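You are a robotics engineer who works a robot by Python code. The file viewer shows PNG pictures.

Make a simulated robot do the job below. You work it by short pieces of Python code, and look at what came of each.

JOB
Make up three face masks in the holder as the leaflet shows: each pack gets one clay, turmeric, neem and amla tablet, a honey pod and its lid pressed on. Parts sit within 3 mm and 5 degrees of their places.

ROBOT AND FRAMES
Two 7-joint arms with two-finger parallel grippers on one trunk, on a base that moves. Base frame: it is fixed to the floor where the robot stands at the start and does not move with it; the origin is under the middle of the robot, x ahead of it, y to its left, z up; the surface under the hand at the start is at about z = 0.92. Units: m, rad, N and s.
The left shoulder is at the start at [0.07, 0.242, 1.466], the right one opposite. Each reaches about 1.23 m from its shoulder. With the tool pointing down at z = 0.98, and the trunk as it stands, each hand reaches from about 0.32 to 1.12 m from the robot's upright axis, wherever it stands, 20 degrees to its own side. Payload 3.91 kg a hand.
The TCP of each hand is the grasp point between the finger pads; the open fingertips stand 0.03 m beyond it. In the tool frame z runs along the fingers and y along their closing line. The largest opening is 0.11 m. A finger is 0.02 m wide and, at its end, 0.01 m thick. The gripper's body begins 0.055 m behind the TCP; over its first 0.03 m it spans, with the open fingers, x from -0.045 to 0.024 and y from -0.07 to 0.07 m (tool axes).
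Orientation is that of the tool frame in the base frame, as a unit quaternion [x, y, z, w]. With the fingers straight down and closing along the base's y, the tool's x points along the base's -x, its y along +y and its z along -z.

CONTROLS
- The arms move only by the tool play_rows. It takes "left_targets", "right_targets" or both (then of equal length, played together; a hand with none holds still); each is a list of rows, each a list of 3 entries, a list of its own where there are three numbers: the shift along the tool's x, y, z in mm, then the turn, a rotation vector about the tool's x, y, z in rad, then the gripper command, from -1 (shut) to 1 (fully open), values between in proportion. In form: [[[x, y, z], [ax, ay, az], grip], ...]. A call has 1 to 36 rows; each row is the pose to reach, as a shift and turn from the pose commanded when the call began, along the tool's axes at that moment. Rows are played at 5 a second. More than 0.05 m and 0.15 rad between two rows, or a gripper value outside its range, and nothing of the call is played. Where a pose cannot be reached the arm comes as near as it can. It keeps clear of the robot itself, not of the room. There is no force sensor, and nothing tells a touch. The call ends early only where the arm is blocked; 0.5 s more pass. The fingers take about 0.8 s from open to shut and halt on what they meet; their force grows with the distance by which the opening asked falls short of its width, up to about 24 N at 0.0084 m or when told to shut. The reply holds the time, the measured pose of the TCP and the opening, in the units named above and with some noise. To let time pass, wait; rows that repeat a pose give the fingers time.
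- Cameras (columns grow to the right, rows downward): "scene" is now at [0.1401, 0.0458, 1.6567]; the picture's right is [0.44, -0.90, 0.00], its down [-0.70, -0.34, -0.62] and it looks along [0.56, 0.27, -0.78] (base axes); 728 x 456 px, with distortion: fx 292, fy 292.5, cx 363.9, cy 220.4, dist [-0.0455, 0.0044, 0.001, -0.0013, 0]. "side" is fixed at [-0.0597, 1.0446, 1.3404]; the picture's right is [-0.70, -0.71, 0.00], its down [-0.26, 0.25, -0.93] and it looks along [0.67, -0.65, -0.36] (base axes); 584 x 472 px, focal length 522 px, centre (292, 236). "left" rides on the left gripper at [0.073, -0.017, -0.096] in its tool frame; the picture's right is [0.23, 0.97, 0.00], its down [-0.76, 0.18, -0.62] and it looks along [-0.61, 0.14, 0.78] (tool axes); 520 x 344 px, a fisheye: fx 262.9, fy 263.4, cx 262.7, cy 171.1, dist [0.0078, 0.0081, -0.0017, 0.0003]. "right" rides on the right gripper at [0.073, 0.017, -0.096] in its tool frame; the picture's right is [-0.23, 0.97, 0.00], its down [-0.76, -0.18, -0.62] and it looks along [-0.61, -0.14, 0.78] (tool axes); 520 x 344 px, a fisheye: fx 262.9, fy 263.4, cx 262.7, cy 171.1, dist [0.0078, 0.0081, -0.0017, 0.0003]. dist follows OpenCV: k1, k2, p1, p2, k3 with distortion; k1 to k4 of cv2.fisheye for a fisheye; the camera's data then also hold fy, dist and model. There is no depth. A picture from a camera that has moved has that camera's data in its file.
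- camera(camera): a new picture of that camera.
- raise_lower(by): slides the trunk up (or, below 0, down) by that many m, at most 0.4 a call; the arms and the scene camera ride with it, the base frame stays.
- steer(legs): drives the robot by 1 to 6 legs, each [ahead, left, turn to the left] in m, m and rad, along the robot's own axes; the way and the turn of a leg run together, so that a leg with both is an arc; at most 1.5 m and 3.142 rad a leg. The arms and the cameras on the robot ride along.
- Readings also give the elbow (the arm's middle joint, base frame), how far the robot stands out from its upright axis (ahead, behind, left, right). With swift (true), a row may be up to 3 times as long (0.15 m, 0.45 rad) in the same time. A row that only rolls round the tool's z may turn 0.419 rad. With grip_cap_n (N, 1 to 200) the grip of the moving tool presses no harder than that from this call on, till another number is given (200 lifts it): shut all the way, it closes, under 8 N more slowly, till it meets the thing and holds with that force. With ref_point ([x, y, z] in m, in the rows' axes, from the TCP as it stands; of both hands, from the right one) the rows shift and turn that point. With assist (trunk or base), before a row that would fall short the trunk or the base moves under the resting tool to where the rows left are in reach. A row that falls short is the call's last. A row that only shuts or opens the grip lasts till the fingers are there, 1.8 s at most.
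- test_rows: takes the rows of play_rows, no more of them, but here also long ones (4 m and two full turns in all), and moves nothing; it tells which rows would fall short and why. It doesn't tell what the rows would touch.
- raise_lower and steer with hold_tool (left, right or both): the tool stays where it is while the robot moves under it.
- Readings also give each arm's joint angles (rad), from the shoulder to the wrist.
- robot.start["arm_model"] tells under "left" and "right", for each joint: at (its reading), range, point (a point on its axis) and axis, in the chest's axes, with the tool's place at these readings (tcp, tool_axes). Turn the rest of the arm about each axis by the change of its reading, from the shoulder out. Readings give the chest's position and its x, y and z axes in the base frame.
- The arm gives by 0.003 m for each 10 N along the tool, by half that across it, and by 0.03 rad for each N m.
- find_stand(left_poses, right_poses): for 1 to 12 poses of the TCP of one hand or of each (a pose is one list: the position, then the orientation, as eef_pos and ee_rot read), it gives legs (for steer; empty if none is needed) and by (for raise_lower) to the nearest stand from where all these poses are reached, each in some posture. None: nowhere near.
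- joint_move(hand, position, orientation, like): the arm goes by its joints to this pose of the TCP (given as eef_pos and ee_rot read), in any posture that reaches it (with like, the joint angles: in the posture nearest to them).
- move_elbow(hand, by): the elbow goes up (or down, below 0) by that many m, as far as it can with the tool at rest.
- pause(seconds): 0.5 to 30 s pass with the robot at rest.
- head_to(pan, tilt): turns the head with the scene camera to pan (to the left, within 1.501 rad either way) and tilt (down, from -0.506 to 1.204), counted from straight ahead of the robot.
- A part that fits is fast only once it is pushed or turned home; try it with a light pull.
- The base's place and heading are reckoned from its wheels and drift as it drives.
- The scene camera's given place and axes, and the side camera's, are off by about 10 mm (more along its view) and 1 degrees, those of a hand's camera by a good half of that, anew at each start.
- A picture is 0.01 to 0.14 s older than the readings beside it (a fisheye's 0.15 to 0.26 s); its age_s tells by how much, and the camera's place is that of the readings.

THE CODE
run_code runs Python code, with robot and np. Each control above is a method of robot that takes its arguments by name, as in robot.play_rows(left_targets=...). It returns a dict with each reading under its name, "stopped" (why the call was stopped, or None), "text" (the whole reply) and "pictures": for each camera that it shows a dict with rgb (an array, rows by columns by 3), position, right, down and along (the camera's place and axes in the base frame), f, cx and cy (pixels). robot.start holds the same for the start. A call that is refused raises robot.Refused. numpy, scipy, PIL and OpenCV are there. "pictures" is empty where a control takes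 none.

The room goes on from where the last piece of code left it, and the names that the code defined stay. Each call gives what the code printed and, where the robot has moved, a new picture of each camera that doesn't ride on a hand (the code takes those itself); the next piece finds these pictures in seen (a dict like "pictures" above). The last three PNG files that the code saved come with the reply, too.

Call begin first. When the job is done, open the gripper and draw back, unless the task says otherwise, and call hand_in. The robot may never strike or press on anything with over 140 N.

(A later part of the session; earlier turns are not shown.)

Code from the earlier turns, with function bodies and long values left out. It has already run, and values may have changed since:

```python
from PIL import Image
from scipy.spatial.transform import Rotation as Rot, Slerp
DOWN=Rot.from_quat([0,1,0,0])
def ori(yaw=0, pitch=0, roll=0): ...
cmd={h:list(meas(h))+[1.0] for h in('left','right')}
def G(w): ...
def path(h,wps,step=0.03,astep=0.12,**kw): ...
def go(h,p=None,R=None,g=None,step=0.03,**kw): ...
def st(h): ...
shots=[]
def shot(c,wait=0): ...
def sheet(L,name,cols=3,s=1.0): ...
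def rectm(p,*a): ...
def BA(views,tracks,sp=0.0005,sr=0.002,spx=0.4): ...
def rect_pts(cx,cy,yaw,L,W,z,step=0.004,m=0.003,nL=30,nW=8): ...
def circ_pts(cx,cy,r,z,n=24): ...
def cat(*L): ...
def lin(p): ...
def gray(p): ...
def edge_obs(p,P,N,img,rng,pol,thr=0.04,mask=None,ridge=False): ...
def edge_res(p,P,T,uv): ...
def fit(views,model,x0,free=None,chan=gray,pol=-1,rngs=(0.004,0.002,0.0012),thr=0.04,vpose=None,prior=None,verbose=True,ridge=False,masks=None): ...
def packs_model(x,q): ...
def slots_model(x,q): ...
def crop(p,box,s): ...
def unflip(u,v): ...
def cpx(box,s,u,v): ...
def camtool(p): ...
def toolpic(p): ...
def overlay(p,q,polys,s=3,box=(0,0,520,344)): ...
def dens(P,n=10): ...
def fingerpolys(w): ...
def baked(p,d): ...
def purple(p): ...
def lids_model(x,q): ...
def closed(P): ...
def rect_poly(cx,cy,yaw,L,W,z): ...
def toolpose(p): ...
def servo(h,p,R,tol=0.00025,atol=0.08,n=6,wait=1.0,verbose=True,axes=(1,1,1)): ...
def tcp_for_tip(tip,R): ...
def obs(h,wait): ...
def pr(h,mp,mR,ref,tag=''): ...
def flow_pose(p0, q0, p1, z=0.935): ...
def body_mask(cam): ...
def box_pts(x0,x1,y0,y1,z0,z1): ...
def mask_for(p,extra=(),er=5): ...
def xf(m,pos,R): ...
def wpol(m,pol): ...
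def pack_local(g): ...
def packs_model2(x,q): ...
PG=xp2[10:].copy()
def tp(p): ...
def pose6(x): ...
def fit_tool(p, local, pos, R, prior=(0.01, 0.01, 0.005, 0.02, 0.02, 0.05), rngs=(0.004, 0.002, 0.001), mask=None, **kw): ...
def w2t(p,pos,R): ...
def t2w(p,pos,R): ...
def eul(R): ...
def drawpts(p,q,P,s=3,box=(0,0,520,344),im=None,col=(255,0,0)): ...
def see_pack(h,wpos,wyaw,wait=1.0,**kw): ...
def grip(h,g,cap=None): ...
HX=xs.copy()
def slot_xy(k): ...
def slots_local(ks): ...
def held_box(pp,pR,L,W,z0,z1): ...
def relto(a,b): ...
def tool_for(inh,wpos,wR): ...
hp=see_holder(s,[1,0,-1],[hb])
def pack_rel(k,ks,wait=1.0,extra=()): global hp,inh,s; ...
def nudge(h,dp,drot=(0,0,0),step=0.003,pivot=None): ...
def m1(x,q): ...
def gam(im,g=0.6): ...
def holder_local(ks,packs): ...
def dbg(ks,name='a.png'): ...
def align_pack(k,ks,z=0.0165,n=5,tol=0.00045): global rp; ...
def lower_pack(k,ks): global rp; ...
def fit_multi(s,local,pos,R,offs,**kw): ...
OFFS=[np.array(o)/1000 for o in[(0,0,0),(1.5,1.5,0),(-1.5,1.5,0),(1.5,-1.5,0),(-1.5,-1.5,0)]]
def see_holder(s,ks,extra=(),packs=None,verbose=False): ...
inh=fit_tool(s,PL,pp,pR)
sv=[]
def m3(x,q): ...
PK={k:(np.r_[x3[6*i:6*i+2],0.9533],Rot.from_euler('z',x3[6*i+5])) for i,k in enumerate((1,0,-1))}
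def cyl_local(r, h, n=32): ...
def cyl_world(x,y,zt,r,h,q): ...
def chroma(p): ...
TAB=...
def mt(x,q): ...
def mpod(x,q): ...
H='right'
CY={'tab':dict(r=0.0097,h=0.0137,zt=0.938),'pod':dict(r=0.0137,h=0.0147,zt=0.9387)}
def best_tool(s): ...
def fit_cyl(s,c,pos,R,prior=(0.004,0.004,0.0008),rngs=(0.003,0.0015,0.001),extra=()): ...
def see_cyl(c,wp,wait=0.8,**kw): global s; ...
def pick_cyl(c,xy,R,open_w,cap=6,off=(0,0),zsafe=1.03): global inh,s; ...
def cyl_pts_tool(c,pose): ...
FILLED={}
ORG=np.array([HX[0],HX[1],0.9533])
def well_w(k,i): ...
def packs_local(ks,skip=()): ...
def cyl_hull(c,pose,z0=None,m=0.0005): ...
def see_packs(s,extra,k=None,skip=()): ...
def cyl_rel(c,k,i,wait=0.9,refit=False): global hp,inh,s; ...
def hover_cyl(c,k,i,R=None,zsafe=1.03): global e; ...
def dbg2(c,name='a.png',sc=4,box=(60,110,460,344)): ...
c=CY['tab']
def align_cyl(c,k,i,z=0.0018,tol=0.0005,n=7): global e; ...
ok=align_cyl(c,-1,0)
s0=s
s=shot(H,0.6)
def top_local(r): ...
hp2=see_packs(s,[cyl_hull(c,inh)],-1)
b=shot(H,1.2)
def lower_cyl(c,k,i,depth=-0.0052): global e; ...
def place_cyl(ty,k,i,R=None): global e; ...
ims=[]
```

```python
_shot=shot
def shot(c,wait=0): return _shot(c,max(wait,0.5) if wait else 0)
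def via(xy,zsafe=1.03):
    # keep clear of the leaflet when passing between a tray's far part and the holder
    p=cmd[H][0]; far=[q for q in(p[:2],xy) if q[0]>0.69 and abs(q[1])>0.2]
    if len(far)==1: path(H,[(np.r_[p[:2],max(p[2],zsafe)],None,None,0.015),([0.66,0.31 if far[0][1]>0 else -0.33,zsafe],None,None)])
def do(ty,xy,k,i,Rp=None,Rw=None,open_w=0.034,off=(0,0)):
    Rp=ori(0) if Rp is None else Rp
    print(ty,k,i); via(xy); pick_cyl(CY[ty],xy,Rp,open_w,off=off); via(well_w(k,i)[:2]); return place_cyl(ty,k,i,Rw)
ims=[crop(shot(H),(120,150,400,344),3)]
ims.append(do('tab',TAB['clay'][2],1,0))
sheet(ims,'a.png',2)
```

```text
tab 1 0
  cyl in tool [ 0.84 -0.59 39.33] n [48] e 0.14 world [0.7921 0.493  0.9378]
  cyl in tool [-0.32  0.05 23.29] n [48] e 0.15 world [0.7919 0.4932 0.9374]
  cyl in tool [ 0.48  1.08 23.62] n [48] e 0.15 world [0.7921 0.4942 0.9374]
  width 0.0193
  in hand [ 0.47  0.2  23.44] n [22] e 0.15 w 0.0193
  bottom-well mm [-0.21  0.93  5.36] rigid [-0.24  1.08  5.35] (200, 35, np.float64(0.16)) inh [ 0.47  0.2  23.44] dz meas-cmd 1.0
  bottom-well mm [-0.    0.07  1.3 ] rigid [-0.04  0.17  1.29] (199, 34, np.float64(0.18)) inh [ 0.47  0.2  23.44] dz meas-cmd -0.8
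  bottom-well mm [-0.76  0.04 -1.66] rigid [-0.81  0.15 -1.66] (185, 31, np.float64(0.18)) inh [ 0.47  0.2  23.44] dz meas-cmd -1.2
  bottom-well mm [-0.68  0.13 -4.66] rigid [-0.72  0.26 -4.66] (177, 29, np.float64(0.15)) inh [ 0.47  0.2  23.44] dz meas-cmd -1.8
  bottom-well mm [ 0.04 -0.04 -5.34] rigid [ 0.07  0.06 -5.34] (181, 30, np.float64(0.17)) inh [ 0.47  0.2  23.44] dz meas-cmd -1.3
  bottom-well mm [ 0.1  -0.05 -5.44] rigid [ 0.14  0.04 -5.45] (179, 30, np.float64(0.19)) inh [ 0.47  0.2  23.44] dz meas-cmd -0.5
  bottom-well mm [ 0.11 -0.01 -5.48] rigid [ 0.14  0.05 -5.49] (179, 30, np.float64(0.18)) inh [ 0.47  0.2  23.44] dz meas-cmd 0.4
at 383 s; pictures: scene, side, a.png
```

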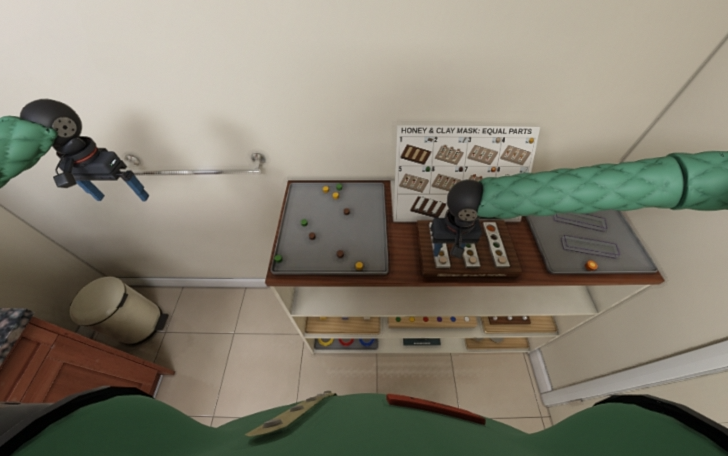

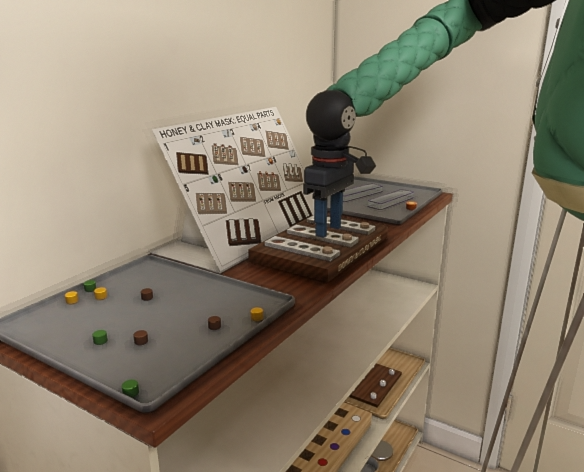

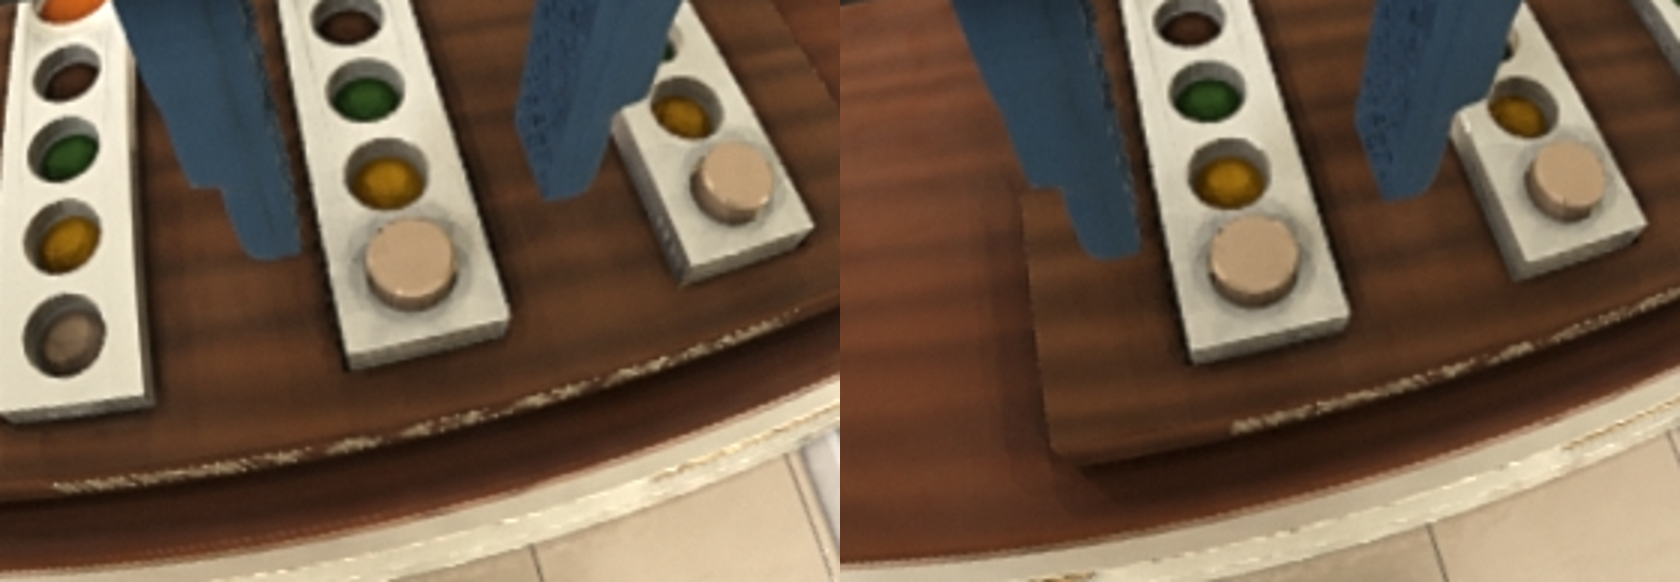

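```python
ims=[do('tab',TAB['turm'][0],-1,1), do('tab',TAB['turm'][1],0,1)]
sheet(ims,'a.png',2)
OV=0.0052
ims.append(do('tab',TAB['turm'][2],1,1,ori(0,5),ori(0,5),open_w=0.030))
OV=0.0058
sheet(ims,'a.png',2)
```

```text
tab -1 1
  cyl in tool [-0.11 -0.49 36.28] n [48] e 0.12 world [0.5452 0.3197 0.9383]
  cyl in tool [-0.24  0.76 24.65] n [48] e 0.16 world [0.5456 0.3211 0.9385]
  width 0.0193
  in hand [-0.01  0.19 25.03] n [23] e 0.16 w 0.0193
  bottom-well mm [-1.16  0.59  4.93] rigid [-1.19  0.56  4.94] (356, 51, np.float64(0.11)) inh [-0.01  0.19 25.03] dz meas-cmd 0.6
  bottom-well mm [-1.03  0.36  2.63] rigid [-1.04  0.31  2.63] (349, 49, np.float64(0.15)) inh [-0.01  0.19 25.03] dz meas-cmd 0.8
  bottom-well mm [ 0.33 -0.63  1.65] rigid [ 0.32 -0.65  1.65] (352, 51, np.float64(0.15)) inh [-0.01  0.19 25.03] dz meas-cmd -0.6
  bottom-well mm [ 0.29 -0.62  1.67] rigid [ 0.3  -0.65  1.68] (353, 51, np.float64(0.16)) inh [-0.01  0.19 25.03] dz meas-cmd -0.6
  bottom-well mm [-0.61  0.37  1.88] rigid [-0.61  0.32  1.88] (352, 49, np.float64(0.17)) inh [-0.01  0.19 25.03] dz meas-cmd -1.2
  bottom-well mm [0.08 0.26 1.95] rigid [0.09 0.22 1.95] (352, 51, np.float64(0.17)) inh [-0.01  0.19 25.03] dz meas-cmd -0.6
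  bottom-well mm [ 0.09  0.2  -0.47] rigid [ 0.13  0.17 -0.48] (345, 47, np.float64(0.1)) inh [-0.01  0.19 25.03] dz meas-cmd -0.1
  bottom-well mm [ 0.05  0.13 -3.33] rigid [ 0.1   0.11 -3.33] (340, 46, np.float64(0.13)) inh [-0.01  0.19 25.03] dz meas-cmd -1.0
  bottom-well mm [ 0.07  0.13 -5.24] rigid [ 0.12  0.11 -5.22] (335, 45, np.float64(0.12)) inh [-0.01  0.19 25.03] dz meas-cmd 0.3
  bottom-well mm [ 0.2  -0.19 -5.58] rigid [ 0.27 -0.32 -5.6 ] (333, 44, np.float64(0.16)) inh [-0.01  0.19 25.03] dz meas-cmd 0.8
tab 0 1
  cyl in tool [ 0.55 -0.69 37.77] n [48] e 0.14 world [0.8174 0.4072 0.9379]
  cyl in tool [ 0.14  0.83 25.17] n [48] e 0.14 world [0.8173 0.4064 0.9375]
  cyl in tool [-0.55  0.52 23.78] n [48] e 0.14 world [0.817  0.4071 0.9377]
  width 0.0192
  in hand [-0.93  0.27 23.88] n [22] e 0.07 w 0.0192
  bottom-well mm [-1.94  1.22  3.44] rigid [-1.88  1.15  3.41] (268, 45, np.float64(0.17)) inh [-0.93  0.27 23.88] dz meas-cmd -1.5
  bottom-well mm [ 0.42 -0.11  2.35] rigid [ 0.44 -0.19  2.32] (270, 46, np.float64(0.16)) inh [-0.93  0.27 23.88] dz meas-cmd -1.3
  bottom-well mm [ 0.34 -0.16 -0.17] rigid [ 0.49 -0.24 -0.19] (263, 45, np.float64(0.18)) inh [-0.93  0.27 23.88] dz meas-cmd -1.1
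  bottom-well mm [-0.58 -0.32 -3.12] rigid [-0.41 -0.4  -3.14] (253, 42, np.float64(0.2)) inh [-0.93  0.27 23.88] dz meas-cmd -1.0
  bottom-well mm [ 0.3   0.76 -5.19] rigid [ 0.49  0.63 -5.21] (247, 40, np.float64(0.15)) inh [-0.93  0.27 23.88] dz meas-cmd -0.6
  bottom-well mm [ 0.39  0.73 -5.54] rigid [ 0.51  0.65 -5.57] (244, 38, np.float64(0.23)) inh [-0.93  0.27 23.88] dz meas-cmd -0.0
tab 1 1
  cyl in tool [ 1.5  -0.07 38.51] n [48] e 0.13 world [0.8467 0.4441 0.938 ]
  cyl in tool [-0.3  -0.07 24.88] n [48] e 0.1 world [0.8472 0.4442 0.9378]
  width 0.0193
  in hand [-0.64  0.14 24.72] n [23] e 0.13 w 0.0193
  bottom-well mm [-2.04  1.14  3.49] rigid [-2.    1.11  3.49] (198, 50, np.float64(0.08)) inh [-0.64  0.14 24.72] dz meas-cmd -2.4
  bottom-well mm [-1.02  0.14  2.71] rigid [-0.98  0.1   2.73] (211, 50, np.float64(0.15)) inh [-0.64  0.14 24.72] dz meas-cmd -1.4
  bottom-well mm [-0.17  0.24  3.13] rigid [-0.1   0.1   3.17] (155, 50, np.float64(0.17)) inh [-0.64  0.14 24.72] dz meas-cmd -0.7
  bottom-well mm [ 0.31  0.05 -0.07] rigid [ 0.35  0.02 -0.06] (199, 48, np.float64(0.16)) inh [-0.64  0.14 24.72] dz meas-cmd -1.4
  bottom-well mm [-0.91  0.1  -2.59] rigid [-0.85 -0.03 -2.56] (150, 50, np.float64(0.18)) inh [-0.64  0.14 24.72] dz meas-cmd -0.3
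  bottom-well mm [-0.35 -0.04 -4.28] rigid [-0.22 -0.45 -4.22] (221, 50, np.float64(0.21)) inh [-0.64  0.14 24.72] dz meas-cmd -0.3
  bottom-well mm [ 0.01 -0.17 -5.15] rigid [ 0.13 -0.19 -5.14] (189, 49, np.float64(0.17)) inh [-0.64  0.14 24.72] dz meas-cmd 1.0
  bottom-well mm [-0.07 -0.12 -4.94] rigid [ 0.03 -0.18 -4.92] (209, 49, np.float64(0.18)) inh [-0.64  0.14 24.72] dz meas-cmd 1.8
at 485 s; pictures: scene, side, a.png
```

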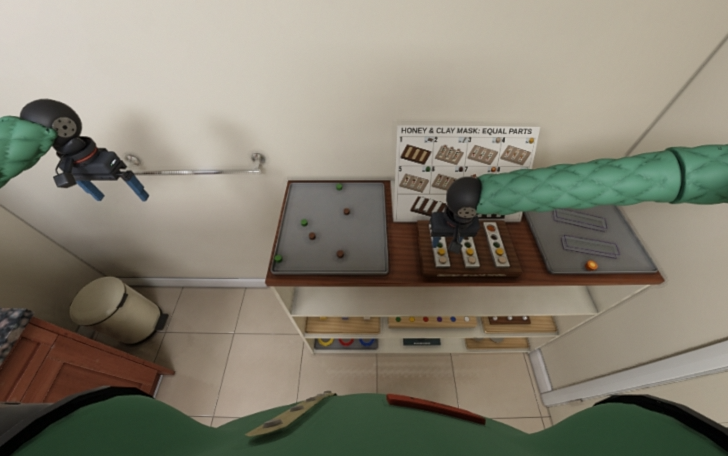

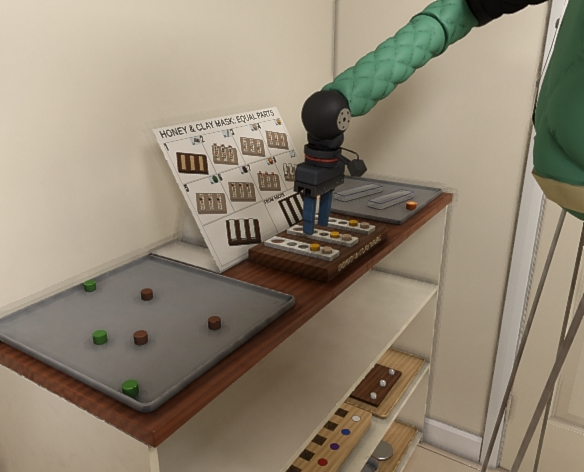

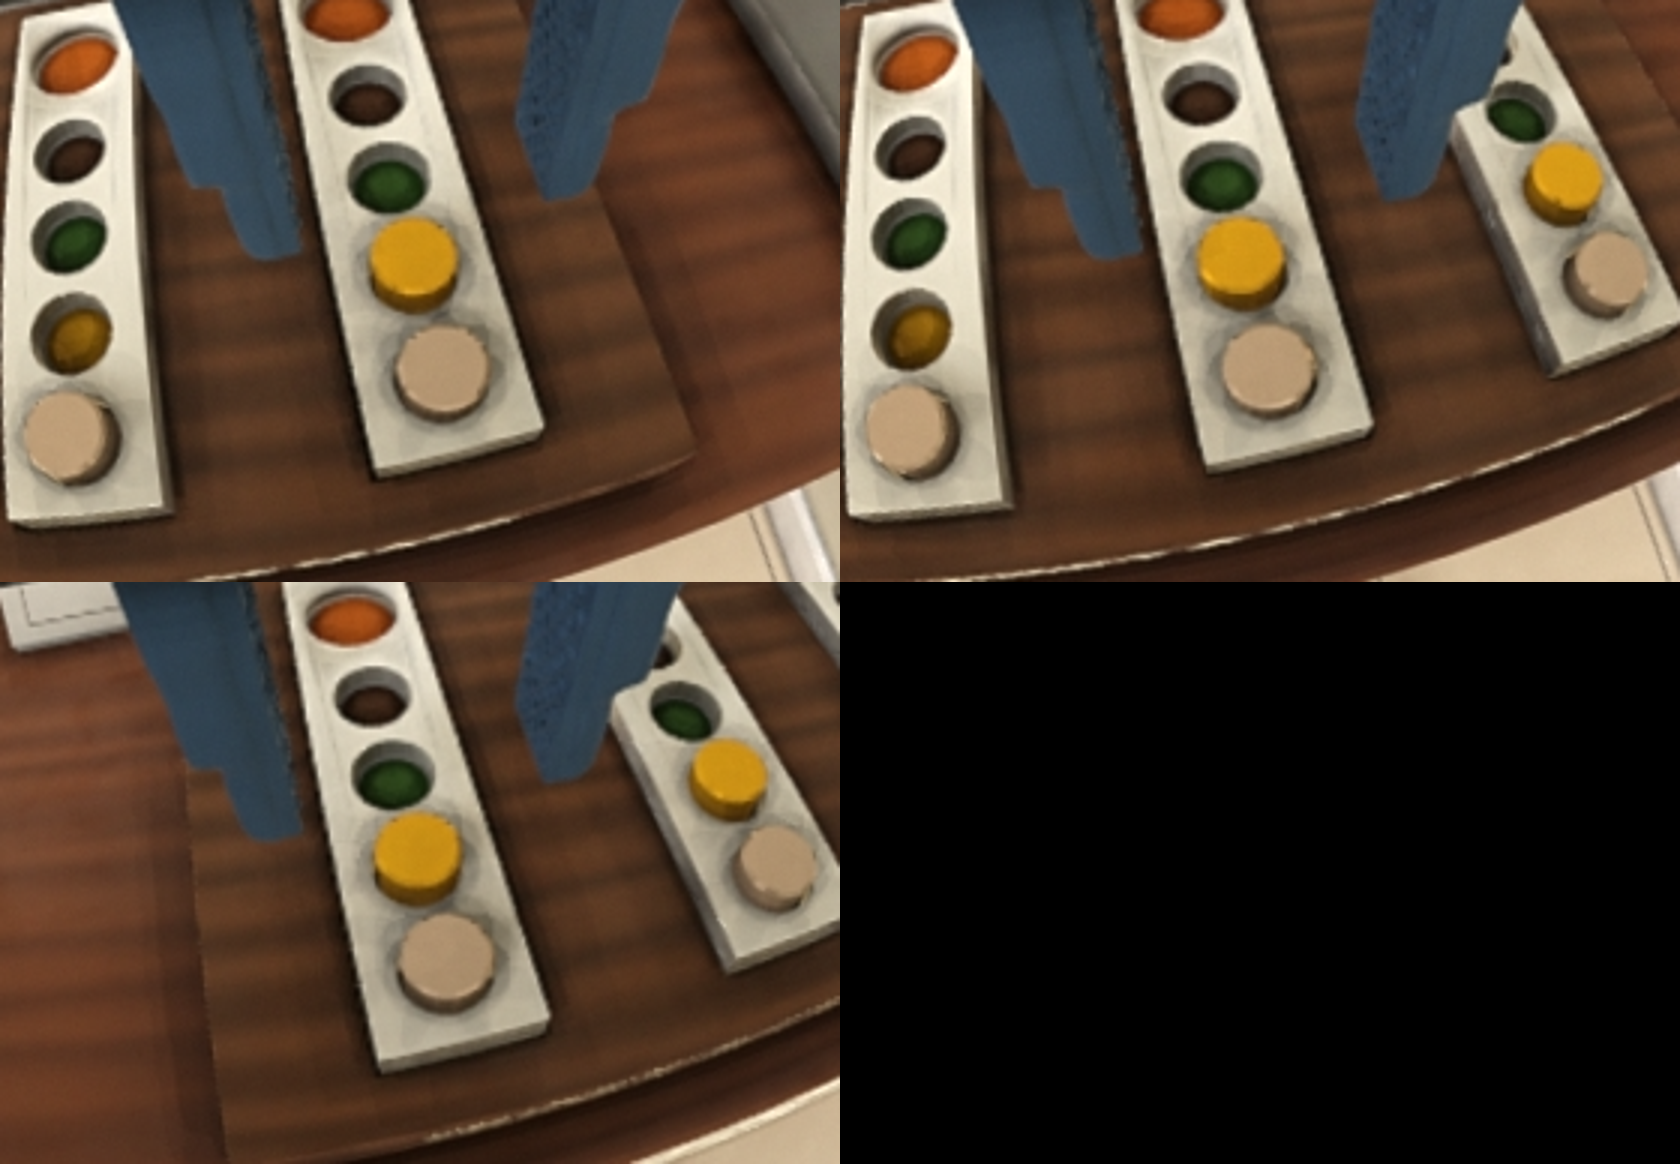

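```python
ims=[do('tab',TAB['neem'][1],1,2)]
OV=0.0050
ims.append(do('tab',TAB['neem'][2],-1,2,ori(0,8),ori(0,8),open_w=0.032))
OV=0.0056
sheet(ims,'a.png',2)
ims.append(do('tab',TAB['neem'][0],0,2,ori(90),ori(0),open_w=0.032,off=(-0.003,0)))
OV=0.0058
sheet(ims,'a.png',2)
```

```text
tab 1 2
  cyl in tool [-0.93 -0.25 38.68] n [48] e 0.16 world [0.7014 0.5011 0.9379]
  cyl in tool [ 0.66 -0.25 23.39] n [48] e 0.2 world [0.7006 0.5013 0.9376]
  width 0.0193
  in hand [ 0.66  0.16 23.42] n [23] e 0.14 w 0.0193
  bottom-well mm [-1.95  1.19  5.96] rigid [-1.76  1.04  5.99] (296, 51, np.float64(0.19)) inh [ 0.66  0.16 23.42] dz meas-cmd -0.1
  bottom-well mm [-0.73  0.01  2.22] rigid [ 0.31 -0.18  2.25] (291, 54, np.float64(0.13)) inh [ 0.66  0.16 23.42] dz meas-cmd -1.5
  bottom-well mm [-0.71  0.02  2.27] rigid [ 0.12 -0.15  2.31] (295, 54, np.float64(0.16)) inh [ 0.66  0.16 23.42] dz meas-cmd -1.4
  bottom-well mm [ 0.33 -0.02  2.02] rigid [ 1.44 -0.22  2.06] (290, 55, np.float64(0.19)) inh [ 0.66  0.16 23.42] dz meas-cmd -1.9
  bottom-well mm [-0.2  -0.11 -1.14] rigid [ 0.77 -0.23 -1.1 ] (287, 51, np.float64(0.25)) inh [ 0.66  0.16 23.42] dz meas-cmd -1.2
  bottom-well mm [-0.27 -0.22 -3.36] rigid [ 0.89 -0.44 -3.33] (275, 51, np.float64(0.13)) inh [ 0.66  0.16 23.42] dz meas-cmd -1.1
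  bottom-well mm [-0.28 -0.24 -3.54] rigid [ 1.07 -0.48 -3.52] (279, 52, np.float64(0.13)) inh [ 0.66  0.16 23.42] dz meas-cmd 1.1
Traceback (most recent call last):
  File "code51", line 2, in <module>
    ims=[do('tab',TAB['neem'][1],1,2)]
         ~~^^^^^^^^^^^^^^^^^^^^^^^^^^
  File "code49", line 10, in do
    print(ty,k,i); via(xy); pick_cyl(CY[ty],xy,Rp,open_w,off=off); via(well_w(k,i)[:2]); return place_cyl(ty,k,i,Rw)
                                                                                                ~~~~~~~~~^^^^^^^^^^^
  File "code48", line 18, in place_cyl
    assert lower_cyl(c,k,i),'not down'
           ~~~~~~~~~^^^^^^^
AssertionError: not down
at 513 s; pictures: scene, side
```

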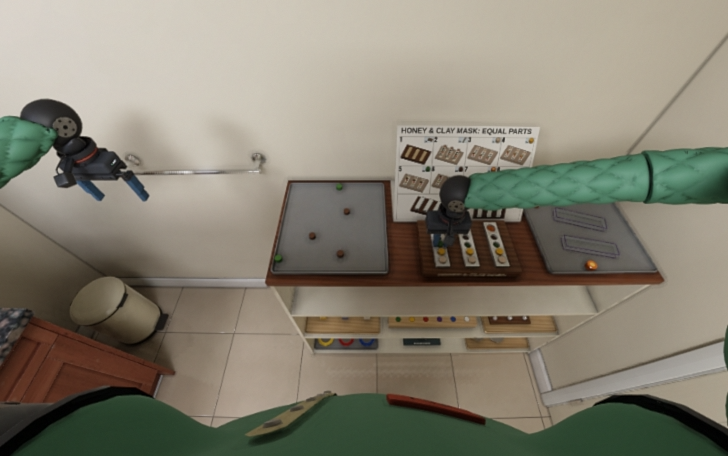

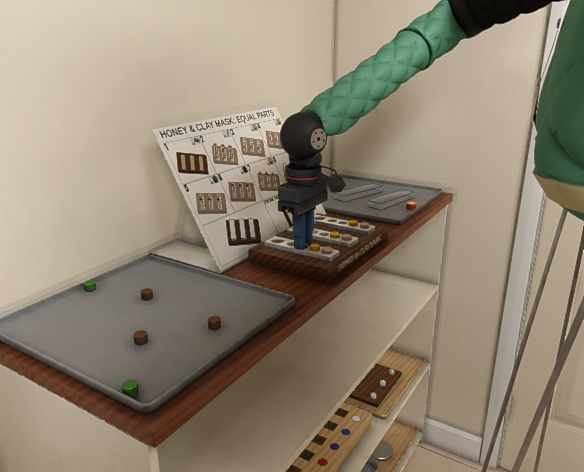

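```python
dbg2(CY['tab'],'a.png',4,(100,90,520,344)); Image.fromarray(crop(s,(200,150,330,290),8)).save('b.png')
print(toolpose(s)[0],cmd[H][0],hp[0],eul(DOWN*hp[1]))
r=fit_cyl(s,CY['tab'],*inh,prior=(0.002,0.001,0.002)); print(r[0],fit.n)
print([ (p['id'],toolpose(p)[0].round(4)) for p in shots[-4:]])
```

```text
[0.6056 0.0829 0.986 ] [0.6062 0.0828 0.9849] [-0.0063 -0.0845  0.0324] [-0.77 -0.39 -0.04]
[0.0004 0.     0.0224] [22]
[(195, array([0.6059, 0.0842, 0.9909])), (196, array([0.6056, 0.0839, 0.9887])), (197, array([0.6056, 0.0829, 0.986 ])), (198, array([0.6056, 0.0829, 0.986 ]))]
at 513 s; pictures: a.png, b.png
```

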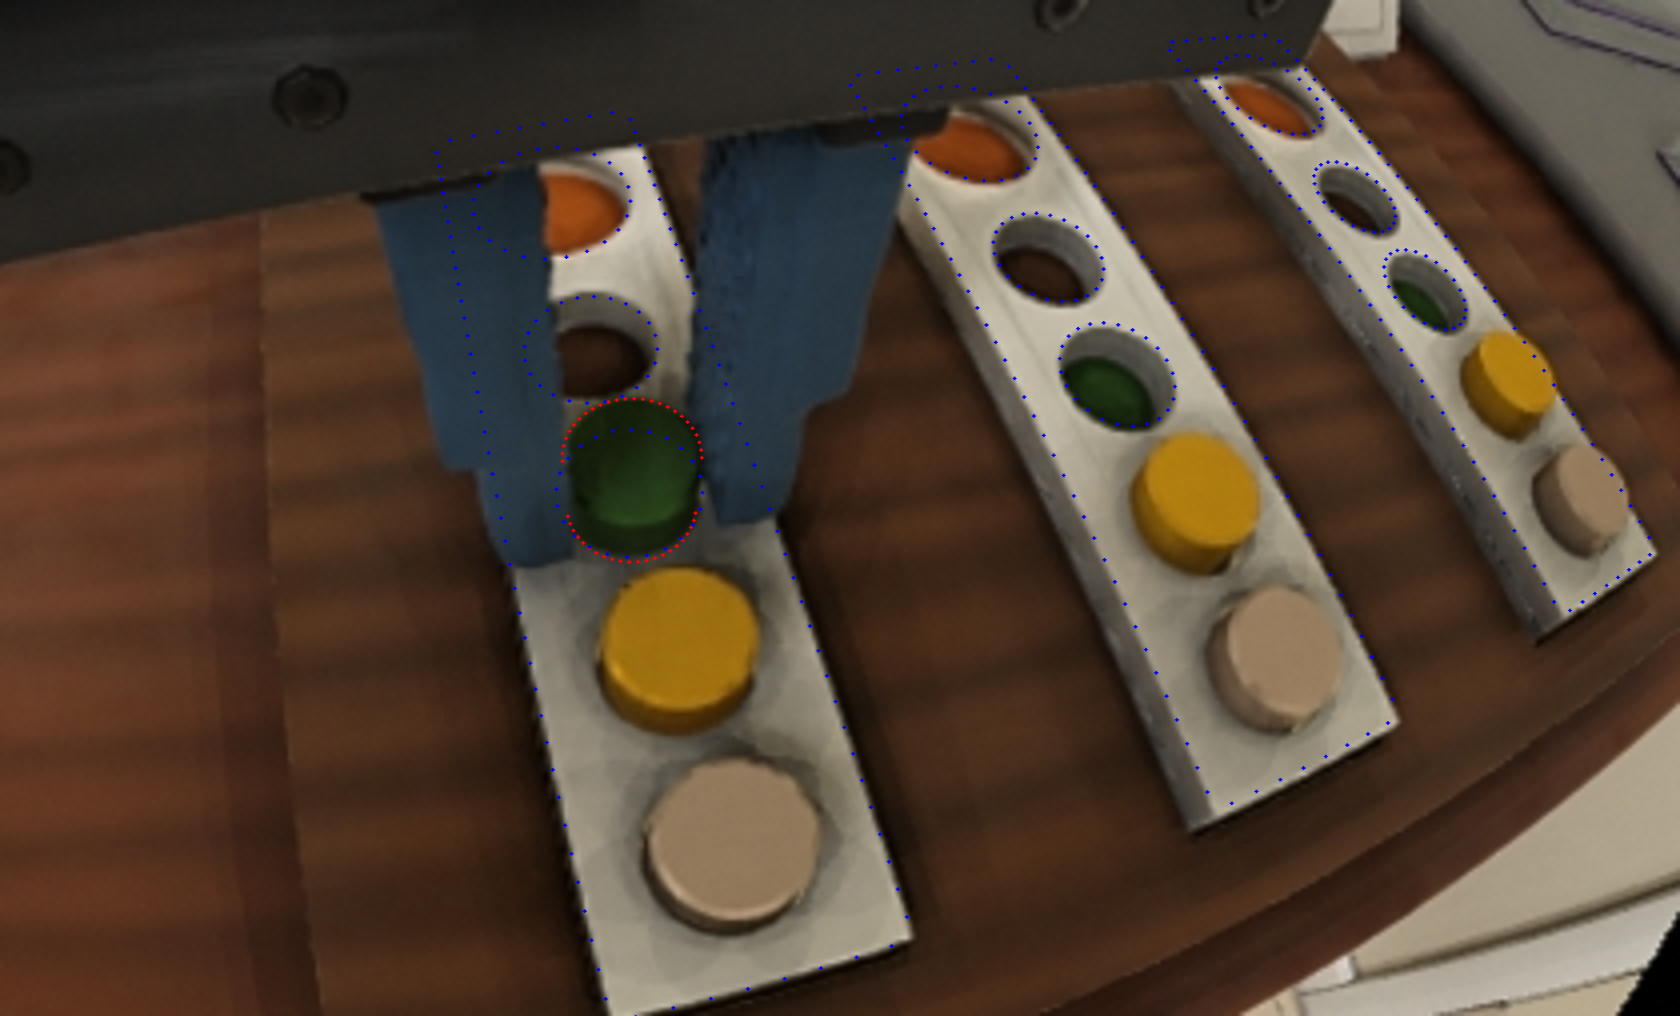

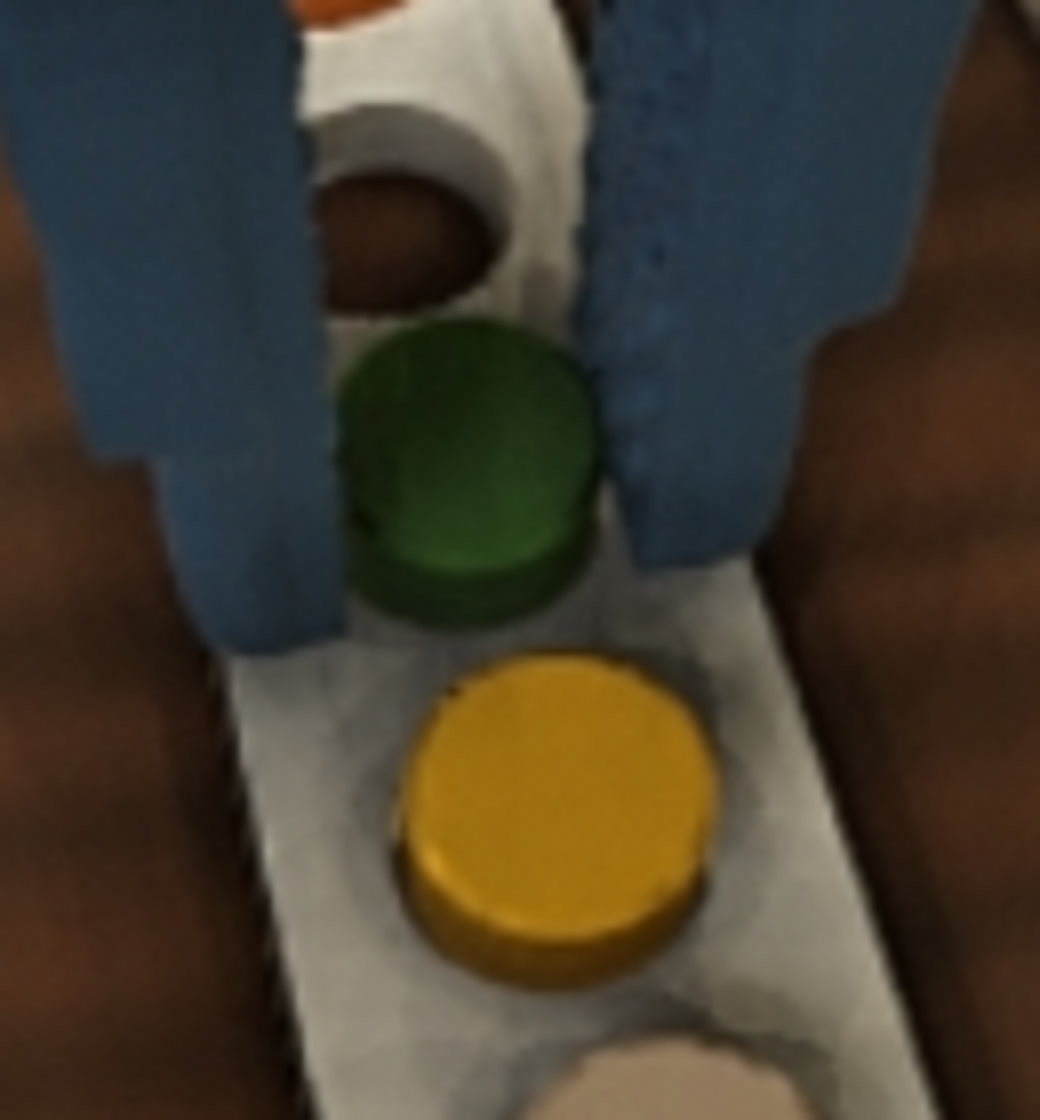

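```python
nudge(H,[0,0,0.0012]); grip(H,G(0.0275)); FILLED[(1,2)]='tab'
path(H,[(cmd[H][0]+[0,0,0.012],None,None,0.004),(np.r_[cmd[H][0][:2],1.03],None,G(0.06),0.015)])
def world_mask(p,hulls,er=3):
    t,R=toolpose(p); return mask_for(p,[R.inv().apply(B-t) for B in hulls],er)
def pack_pts(k): return cat(wpol(rect_pts(0,0,0,PG[0],PG[1],0,nL=40),-1),*[wpol(circ_pts(PG[4+i],0,PG[2] if i<4 else PG[3],0,24),1) for i in range(5) if (k,i) not in FILLED])
def survey(views=None):
    global PK,sv,svb
    if views is None:
        sv=[]
        for p,o in [([0.60,0.04,1.06],(-70,0,0)),([0.595,0.02,1.06],(0,0,0)),([0.60,-0.06,1.06],(0,0,0)),([0.60,-0.04,1.06],(80,0,0))]:
            go(H,p,ori(*o),1); sv.append(shot(H,1.5))
        go(H,[0.60,-0.04,1.06],ori(0))
    hulls=[cyl_hull(CY[ty],(well_w(*ki)+[0,0,CY[ty]['h']-0.005],Rot.identity()),-CY[ty]['h']+0.005,0.002) for ki,ty in FILLED.items()]
    def m(x,q): return cat(*[xf(pack_pts(k),np.r_[x[3*j:3*j+2],x[9]],Rot.from_euler('z',x[3*j+2])) for j,k in enumerate((1,0,-1))])
    x0=np.r_[np.concatenate([np.r_[PK[k][0][:2],PK[k][1].as_rotvec()[2]] for k in(1,0,-1)]),0.9533]
    x=fit(sv,m,x0,vpose=(0.0007,0.0015),masks=[world_mask(p,hulls) for p in sv],rngs=(0.003,0.0015,0.001)); D=fit.D.copy()
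    for j,k in enumerate((1,0,-1)):
        print('pack',k,x[3*j:3*j+2],'moved',((x[3*j:3*j+2]-PK[k][0][:2])*1000).round(2),'off slot',((x[3*j:3*j+2]-slot_xy(k))*1000).round(2),'yaw',np.degrees(x[3*j+2]).round(2),'z',x[9].round(4))
        PK[k]=(np.r_[x[3*j:3*j+2],0.9533],Rot.from_euler('z',x[3*j+2]))
    svb=[baked(p,d+[0,0,0.9533-x[9],0,0,0]) for p,d in zip(sv,D)]
    for ki,ty in sorted(FILLED.items()):
        c=CY[ty]
        def mm(x,q):
            P,N,T=circ_pts(x[0],x[1],c['r'],x[2],48); far=((q['position']-P)*N).sum(1)<-0.0; w=well_w(*ki)
            f0=((q['position']-(w+N*c['r']))*N).sum(1)<0
            return P[f0],N[f0],T[f0]
        w=well_w(*ki); y=fit(svb,mm,w+[0,0,c['h']-0.0055],chan=chroma,pol=0,masks=[mask_for(p) for p in sv],rngs=(0.002,0.0012,0.001),verbose=False)
        print('  ',ki,ty,'top rel. well mm',((y-w)*1000).round(1),fit.n,round(fit.e,2))
survey()
sheet(sv,'a.png',2,1.6)
```

```text
n [375, 363, 388, 383] med px 0.15
pack 1 [0.6109 0.0849] moved [2.21 1.04] off slot [1.38 0.53] yaw -0.11 z 0.9531
pack 0 [ 0.6111 -0.0002] moved [1.18 1.25] off slot [1.19 0.86] yaw 0.25 z 0.9531
pack -1 [ 0.6116 -0.0873] moved [ 1.22 -0.57] off slot [ 1.34 -0.75] yaw 0.18 z 0.9531
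   (-1, 0) tab top rel. well mm [-0.4 -0.2  7.8] [14, 24, 27, 26] 0.24
   (-1, 1) tab top rel. well mm [ 0.9 -0.1  7.7] [22, 25, 26, 30] 0.12
   (0, 0) tab top rel. well mm [-0.2  1.1  7.5] [24, 27, 27, 25] 0.34
   (0, 1) tab top rel. well mm [0.9 1.  7.5] [25, 26, 27, 25] 0.12
   (1, 0) tab top rel. well mm [ 0.4 -0.1  7.6] [27, 26, 17, 17] 0.29
   (1, 1) tab top rel. well mm [ 0.5 -0.4  7.5] [29, 26, 25, 15] 0.13
   (1, 2) tab top rel. well mm [ 0.6 -0.9  8.1] [26, 23, 24, 4] 0.19
at 534 s; pictures: scene, side, a.png
```

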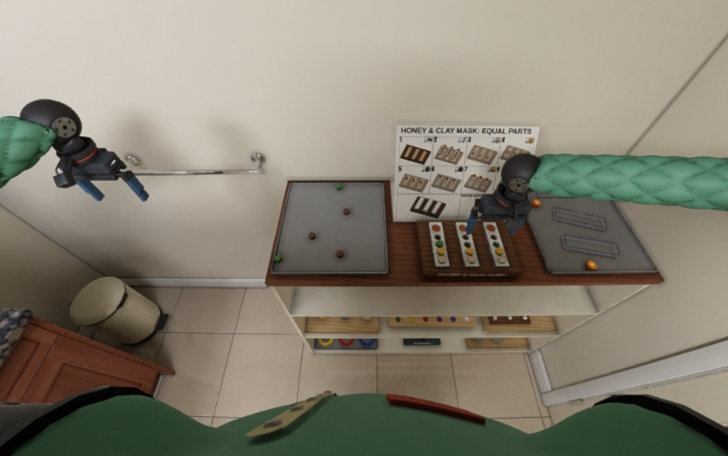

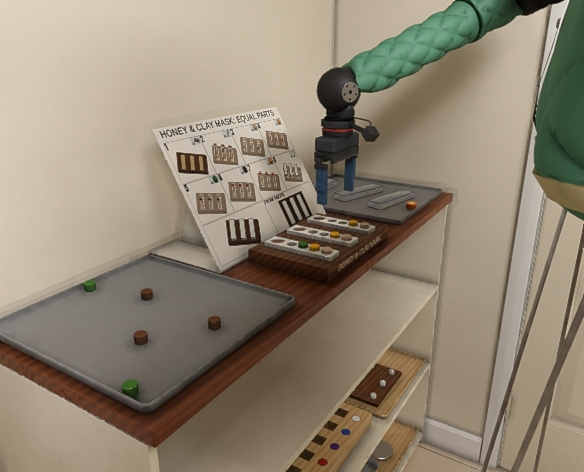

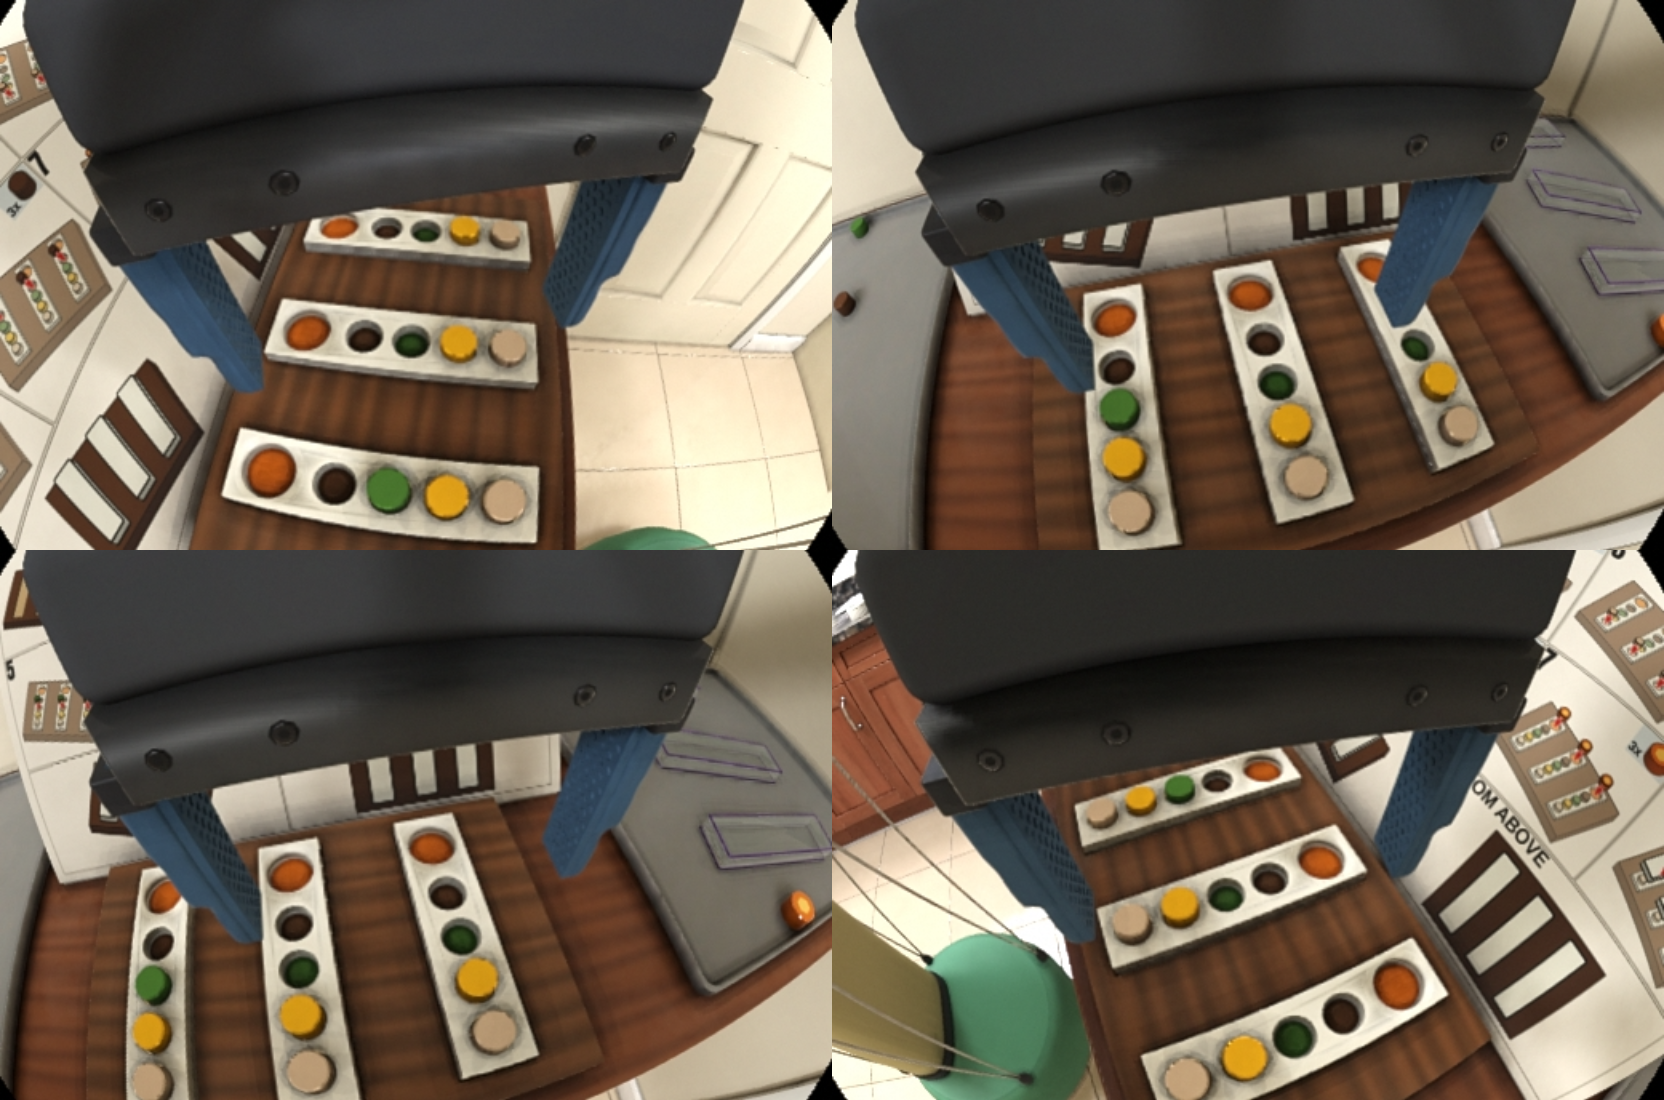

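```python
ORG=np.array([HX[0],HX[1],0.9533]); KS=(1,0,-1)
def see_packs(s,extra,k=None,skip=(),ks=KS):
    t,R=best_tool(s); p0,R0=R.inv().apply(ORG-t),R.inv()
    ex=list(extra)+[cyl_hull(CY[ty],(R.inv().apply(well_w(*ki)+[0,0,CY[ty]['h']-0.006]-t),R.inv()),-CY[ty]['h']+0.006,0.002) for ki,ty in FILLED.items()]
    m=mask_for(s,ex,3); see_packs.mask=m
    r=fit_multi(s,packs_local(ks,skip),p0,R0,OFFS,mask=m,prior=(0.003,0.003,0.0012,0.003,0.003,0.01),rngs=(0.003,0.0015)); n=fit.n[0]
    loc={kk:pack_pts(kk) for kk in ks}
    def model(x,q):
        Rx=R0*Rot.from_rotvec(x[3:6])
        return xf(cat(*[xf(loc[kk],PK[kk][0]-ORG+[x[6+3*j],x[7+3*j],0],Rot.from_euler('z',x[8+3*j])*PK[kk][1]) for j,kk in enumerate(ks)]),x[:3],Rx)
    x0=np.r_[r[0],(R0.inv()*r[1]).as_rotvec(),np.zeros(3*len(ks))]
    x=fit([tp(s)],model,x0,prior=np.r_[0.002,0.002,0.001,0.003,0.003,0.01,[0.0008,0.0008,0.006]*len(ks)],rngs=(0.002,0.001),masks=[m],verbose=False)
    Rx=R0*Rot.from_rotvec(x[3:6]); see_packs.rigid=(x[:3],Rx); see_packs.info=(n,fit.n[0],float(round(fit.e,2)))
    if k is None: return see_packs.rigid
    j=ks.index(k); dR=Rot.from_euler('z',x[8+3*j]); pk=PK[k][0]-ORG
    return x[:3]+Rx.apply(pk+[x[6+3*j],x[7+3*j],0]-dR.apply(pk)),Rx*dR
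def lower_cyl(c,k,i,depth=-0.0052):
    global e
    exp=e[2]
    for j in range(8):
        dz=min(-0.0009,max(-0.0028,depth-0.0004-e[2])); z0=e[2]; exp+=dz
        g=0.4 if e[2]>-0.0015 else 0.0
        nudge(H,[-e[0]*g,-e[1]*g,dz]); e=cyl_rel(c,k,i); lower_cyl.over=e[2]-exp
        if e[2]<depth+0.0002: return True
        if e[2]-exp>0.0008 and z0-e[2]<0.0004 and e[2]<depth+0.0016: return True
        if e[2]-exp>0.002 and z0-e[2]<0.0004: return False
    return False
OV=0.0050
ims=[do('tab',TAB['neem'][2],-1,2,ori(0,8),ori(0,8),open_w=0.032)]
OV=0.0056
sheet(ims,'a.png',2)
ims.append(do('tab',TAB['neem'][0],0,2,ori(90),ori(0),open_w=0.032,off=(-0.003,0)))
OV=0.0058
sheet(ims,'a.png',2)
```

```text
tab -1 2
  cyl in tool [ 1.39  0.55 38.85] n [48] e 0.15 world [0.8593 0.398  0.9377]
  cyl in tool [ 0.68 -0.79 25.92] n [48] e 0.15 world [0.8592 0.3978 0.9376]
  cyl in tool [ 1.04  0.12 24.7 ] n [48] e 0.17 world [0.8579 0.3977 0.937 ]
  width 0.0192
  in hand [ 1.15  0.27 25.04] n [25] e 0.1 w 0.0192
  bottom-well mm [-0.14  0.24  4.63] rigid [-0.1   0.02  4.63] (294, 295, 0.13) inh [ 1.15  0.27 25.04] dz meas-cmd -1.2
  bottom-well mm [-0.04  0.28  2.64] rigid [0.01 0.07 2.64] (287, 285, 0.14) inh [ 1.15  0.27 25.04] dz meas-cmd -0.2
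  bottom-well mm [-0.85 -0.48  0.65] rigid [-0.81 -0.71  0.65] (278, 288, 0.14) inh [ 1.15  0.27 25.04] dz meas-cmd 0.1
  bottom-well mm [-0.85  0.27 -3.19] rigid [-0.76  0.01 -3.19] (273, 273, 0.14) inh [ 1.15  0.27 25.04] dz meas-cmd -1.2
  bottom-well mm [-0.36  0.16 -4.62] rigid [-0.28 -0.12 -4.62] (272, 276, 0.14) inh [ 1.15  0.27 25.04] dz meas-cmd 0.3
  bottom-well mm [-0.27  0.18 -4.77] rigid [-0.21 -0.13 -4.77] (273, 273, 0.14) inh [ 1.15  0.27 25.04] dz meas-cmd 1.0
tab 0 2
  cyl in tool [-2.28 -1.54 38.81] n [41] e 0.28 world [0.5679 0.559  0.9383]
  cyl in tool [-4.13  0.69 23.67] n [26] e 0.26 world [0.5661 0.5595 0.938 ]
  width 0.0193
  in hand [-3.37  0.22 23.69] n [23] e 0.13 w 0.0193
  bottom-well mm [0.57 0.33 4.72] rigid [ 0.47 -0.17  4.72] (237, 240, 0.14) inh [-3.37  0.22 23.69] dz meas-cmd -0.8
  bottom-well mm [-0.69  0.25  2.2 ] rigid [-0.82 -0.26  2.2 ] (228, 230, 0.14) inh [-3.37  0.22 23.69] dz meas-cmd -1.2
  bottom-well mm [-0.67  0.24  2.21] rigid [-0.79 -0.25  2.21] (227, 230, 0.14) inh [-3.37  0.22 23.69] dz meas-cmd -1.0
  bottom-well mm [0.39 0.27 2.25] rigid [ 0.31 -0.22  2.25] (232, 232, 0.14) inh [-3.37  0.22 23.69] dz meas-cmd -0.9
  bottom-well mm [-0.45  0.25 -0.78] rigid [-0.58 -0.25 -0.78] (220, 222, 0.13) inh [-3.37  0.22 23.69] dz meas-cmd -0.7
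  bottom-well mm [ 0.04 -0.35 -3.26] rigid [-0.1  -0.84 -3.26] (214, 220, 0.14) inh [-3.37  0.22 23.69] dz meas-cmd 0.1
  bottom-well mm [ 0.12 -0.43 -4.69] rigid [ 0.05 -0.89 -4.69] (214, 214, 0.16) inh [-3.37  0.22 23.69] dz meas-cmd 0.1
  bottom-well mm [ 0.17 -0.42 -4.7 ] rigid [ 0.08 -0.89 -4.7 ] (211, 213, 0.16) inh [-3.37  0.22 23.69] dz meas-cmd 1.0
at 604 s; pictures: scene, side, a.png
```

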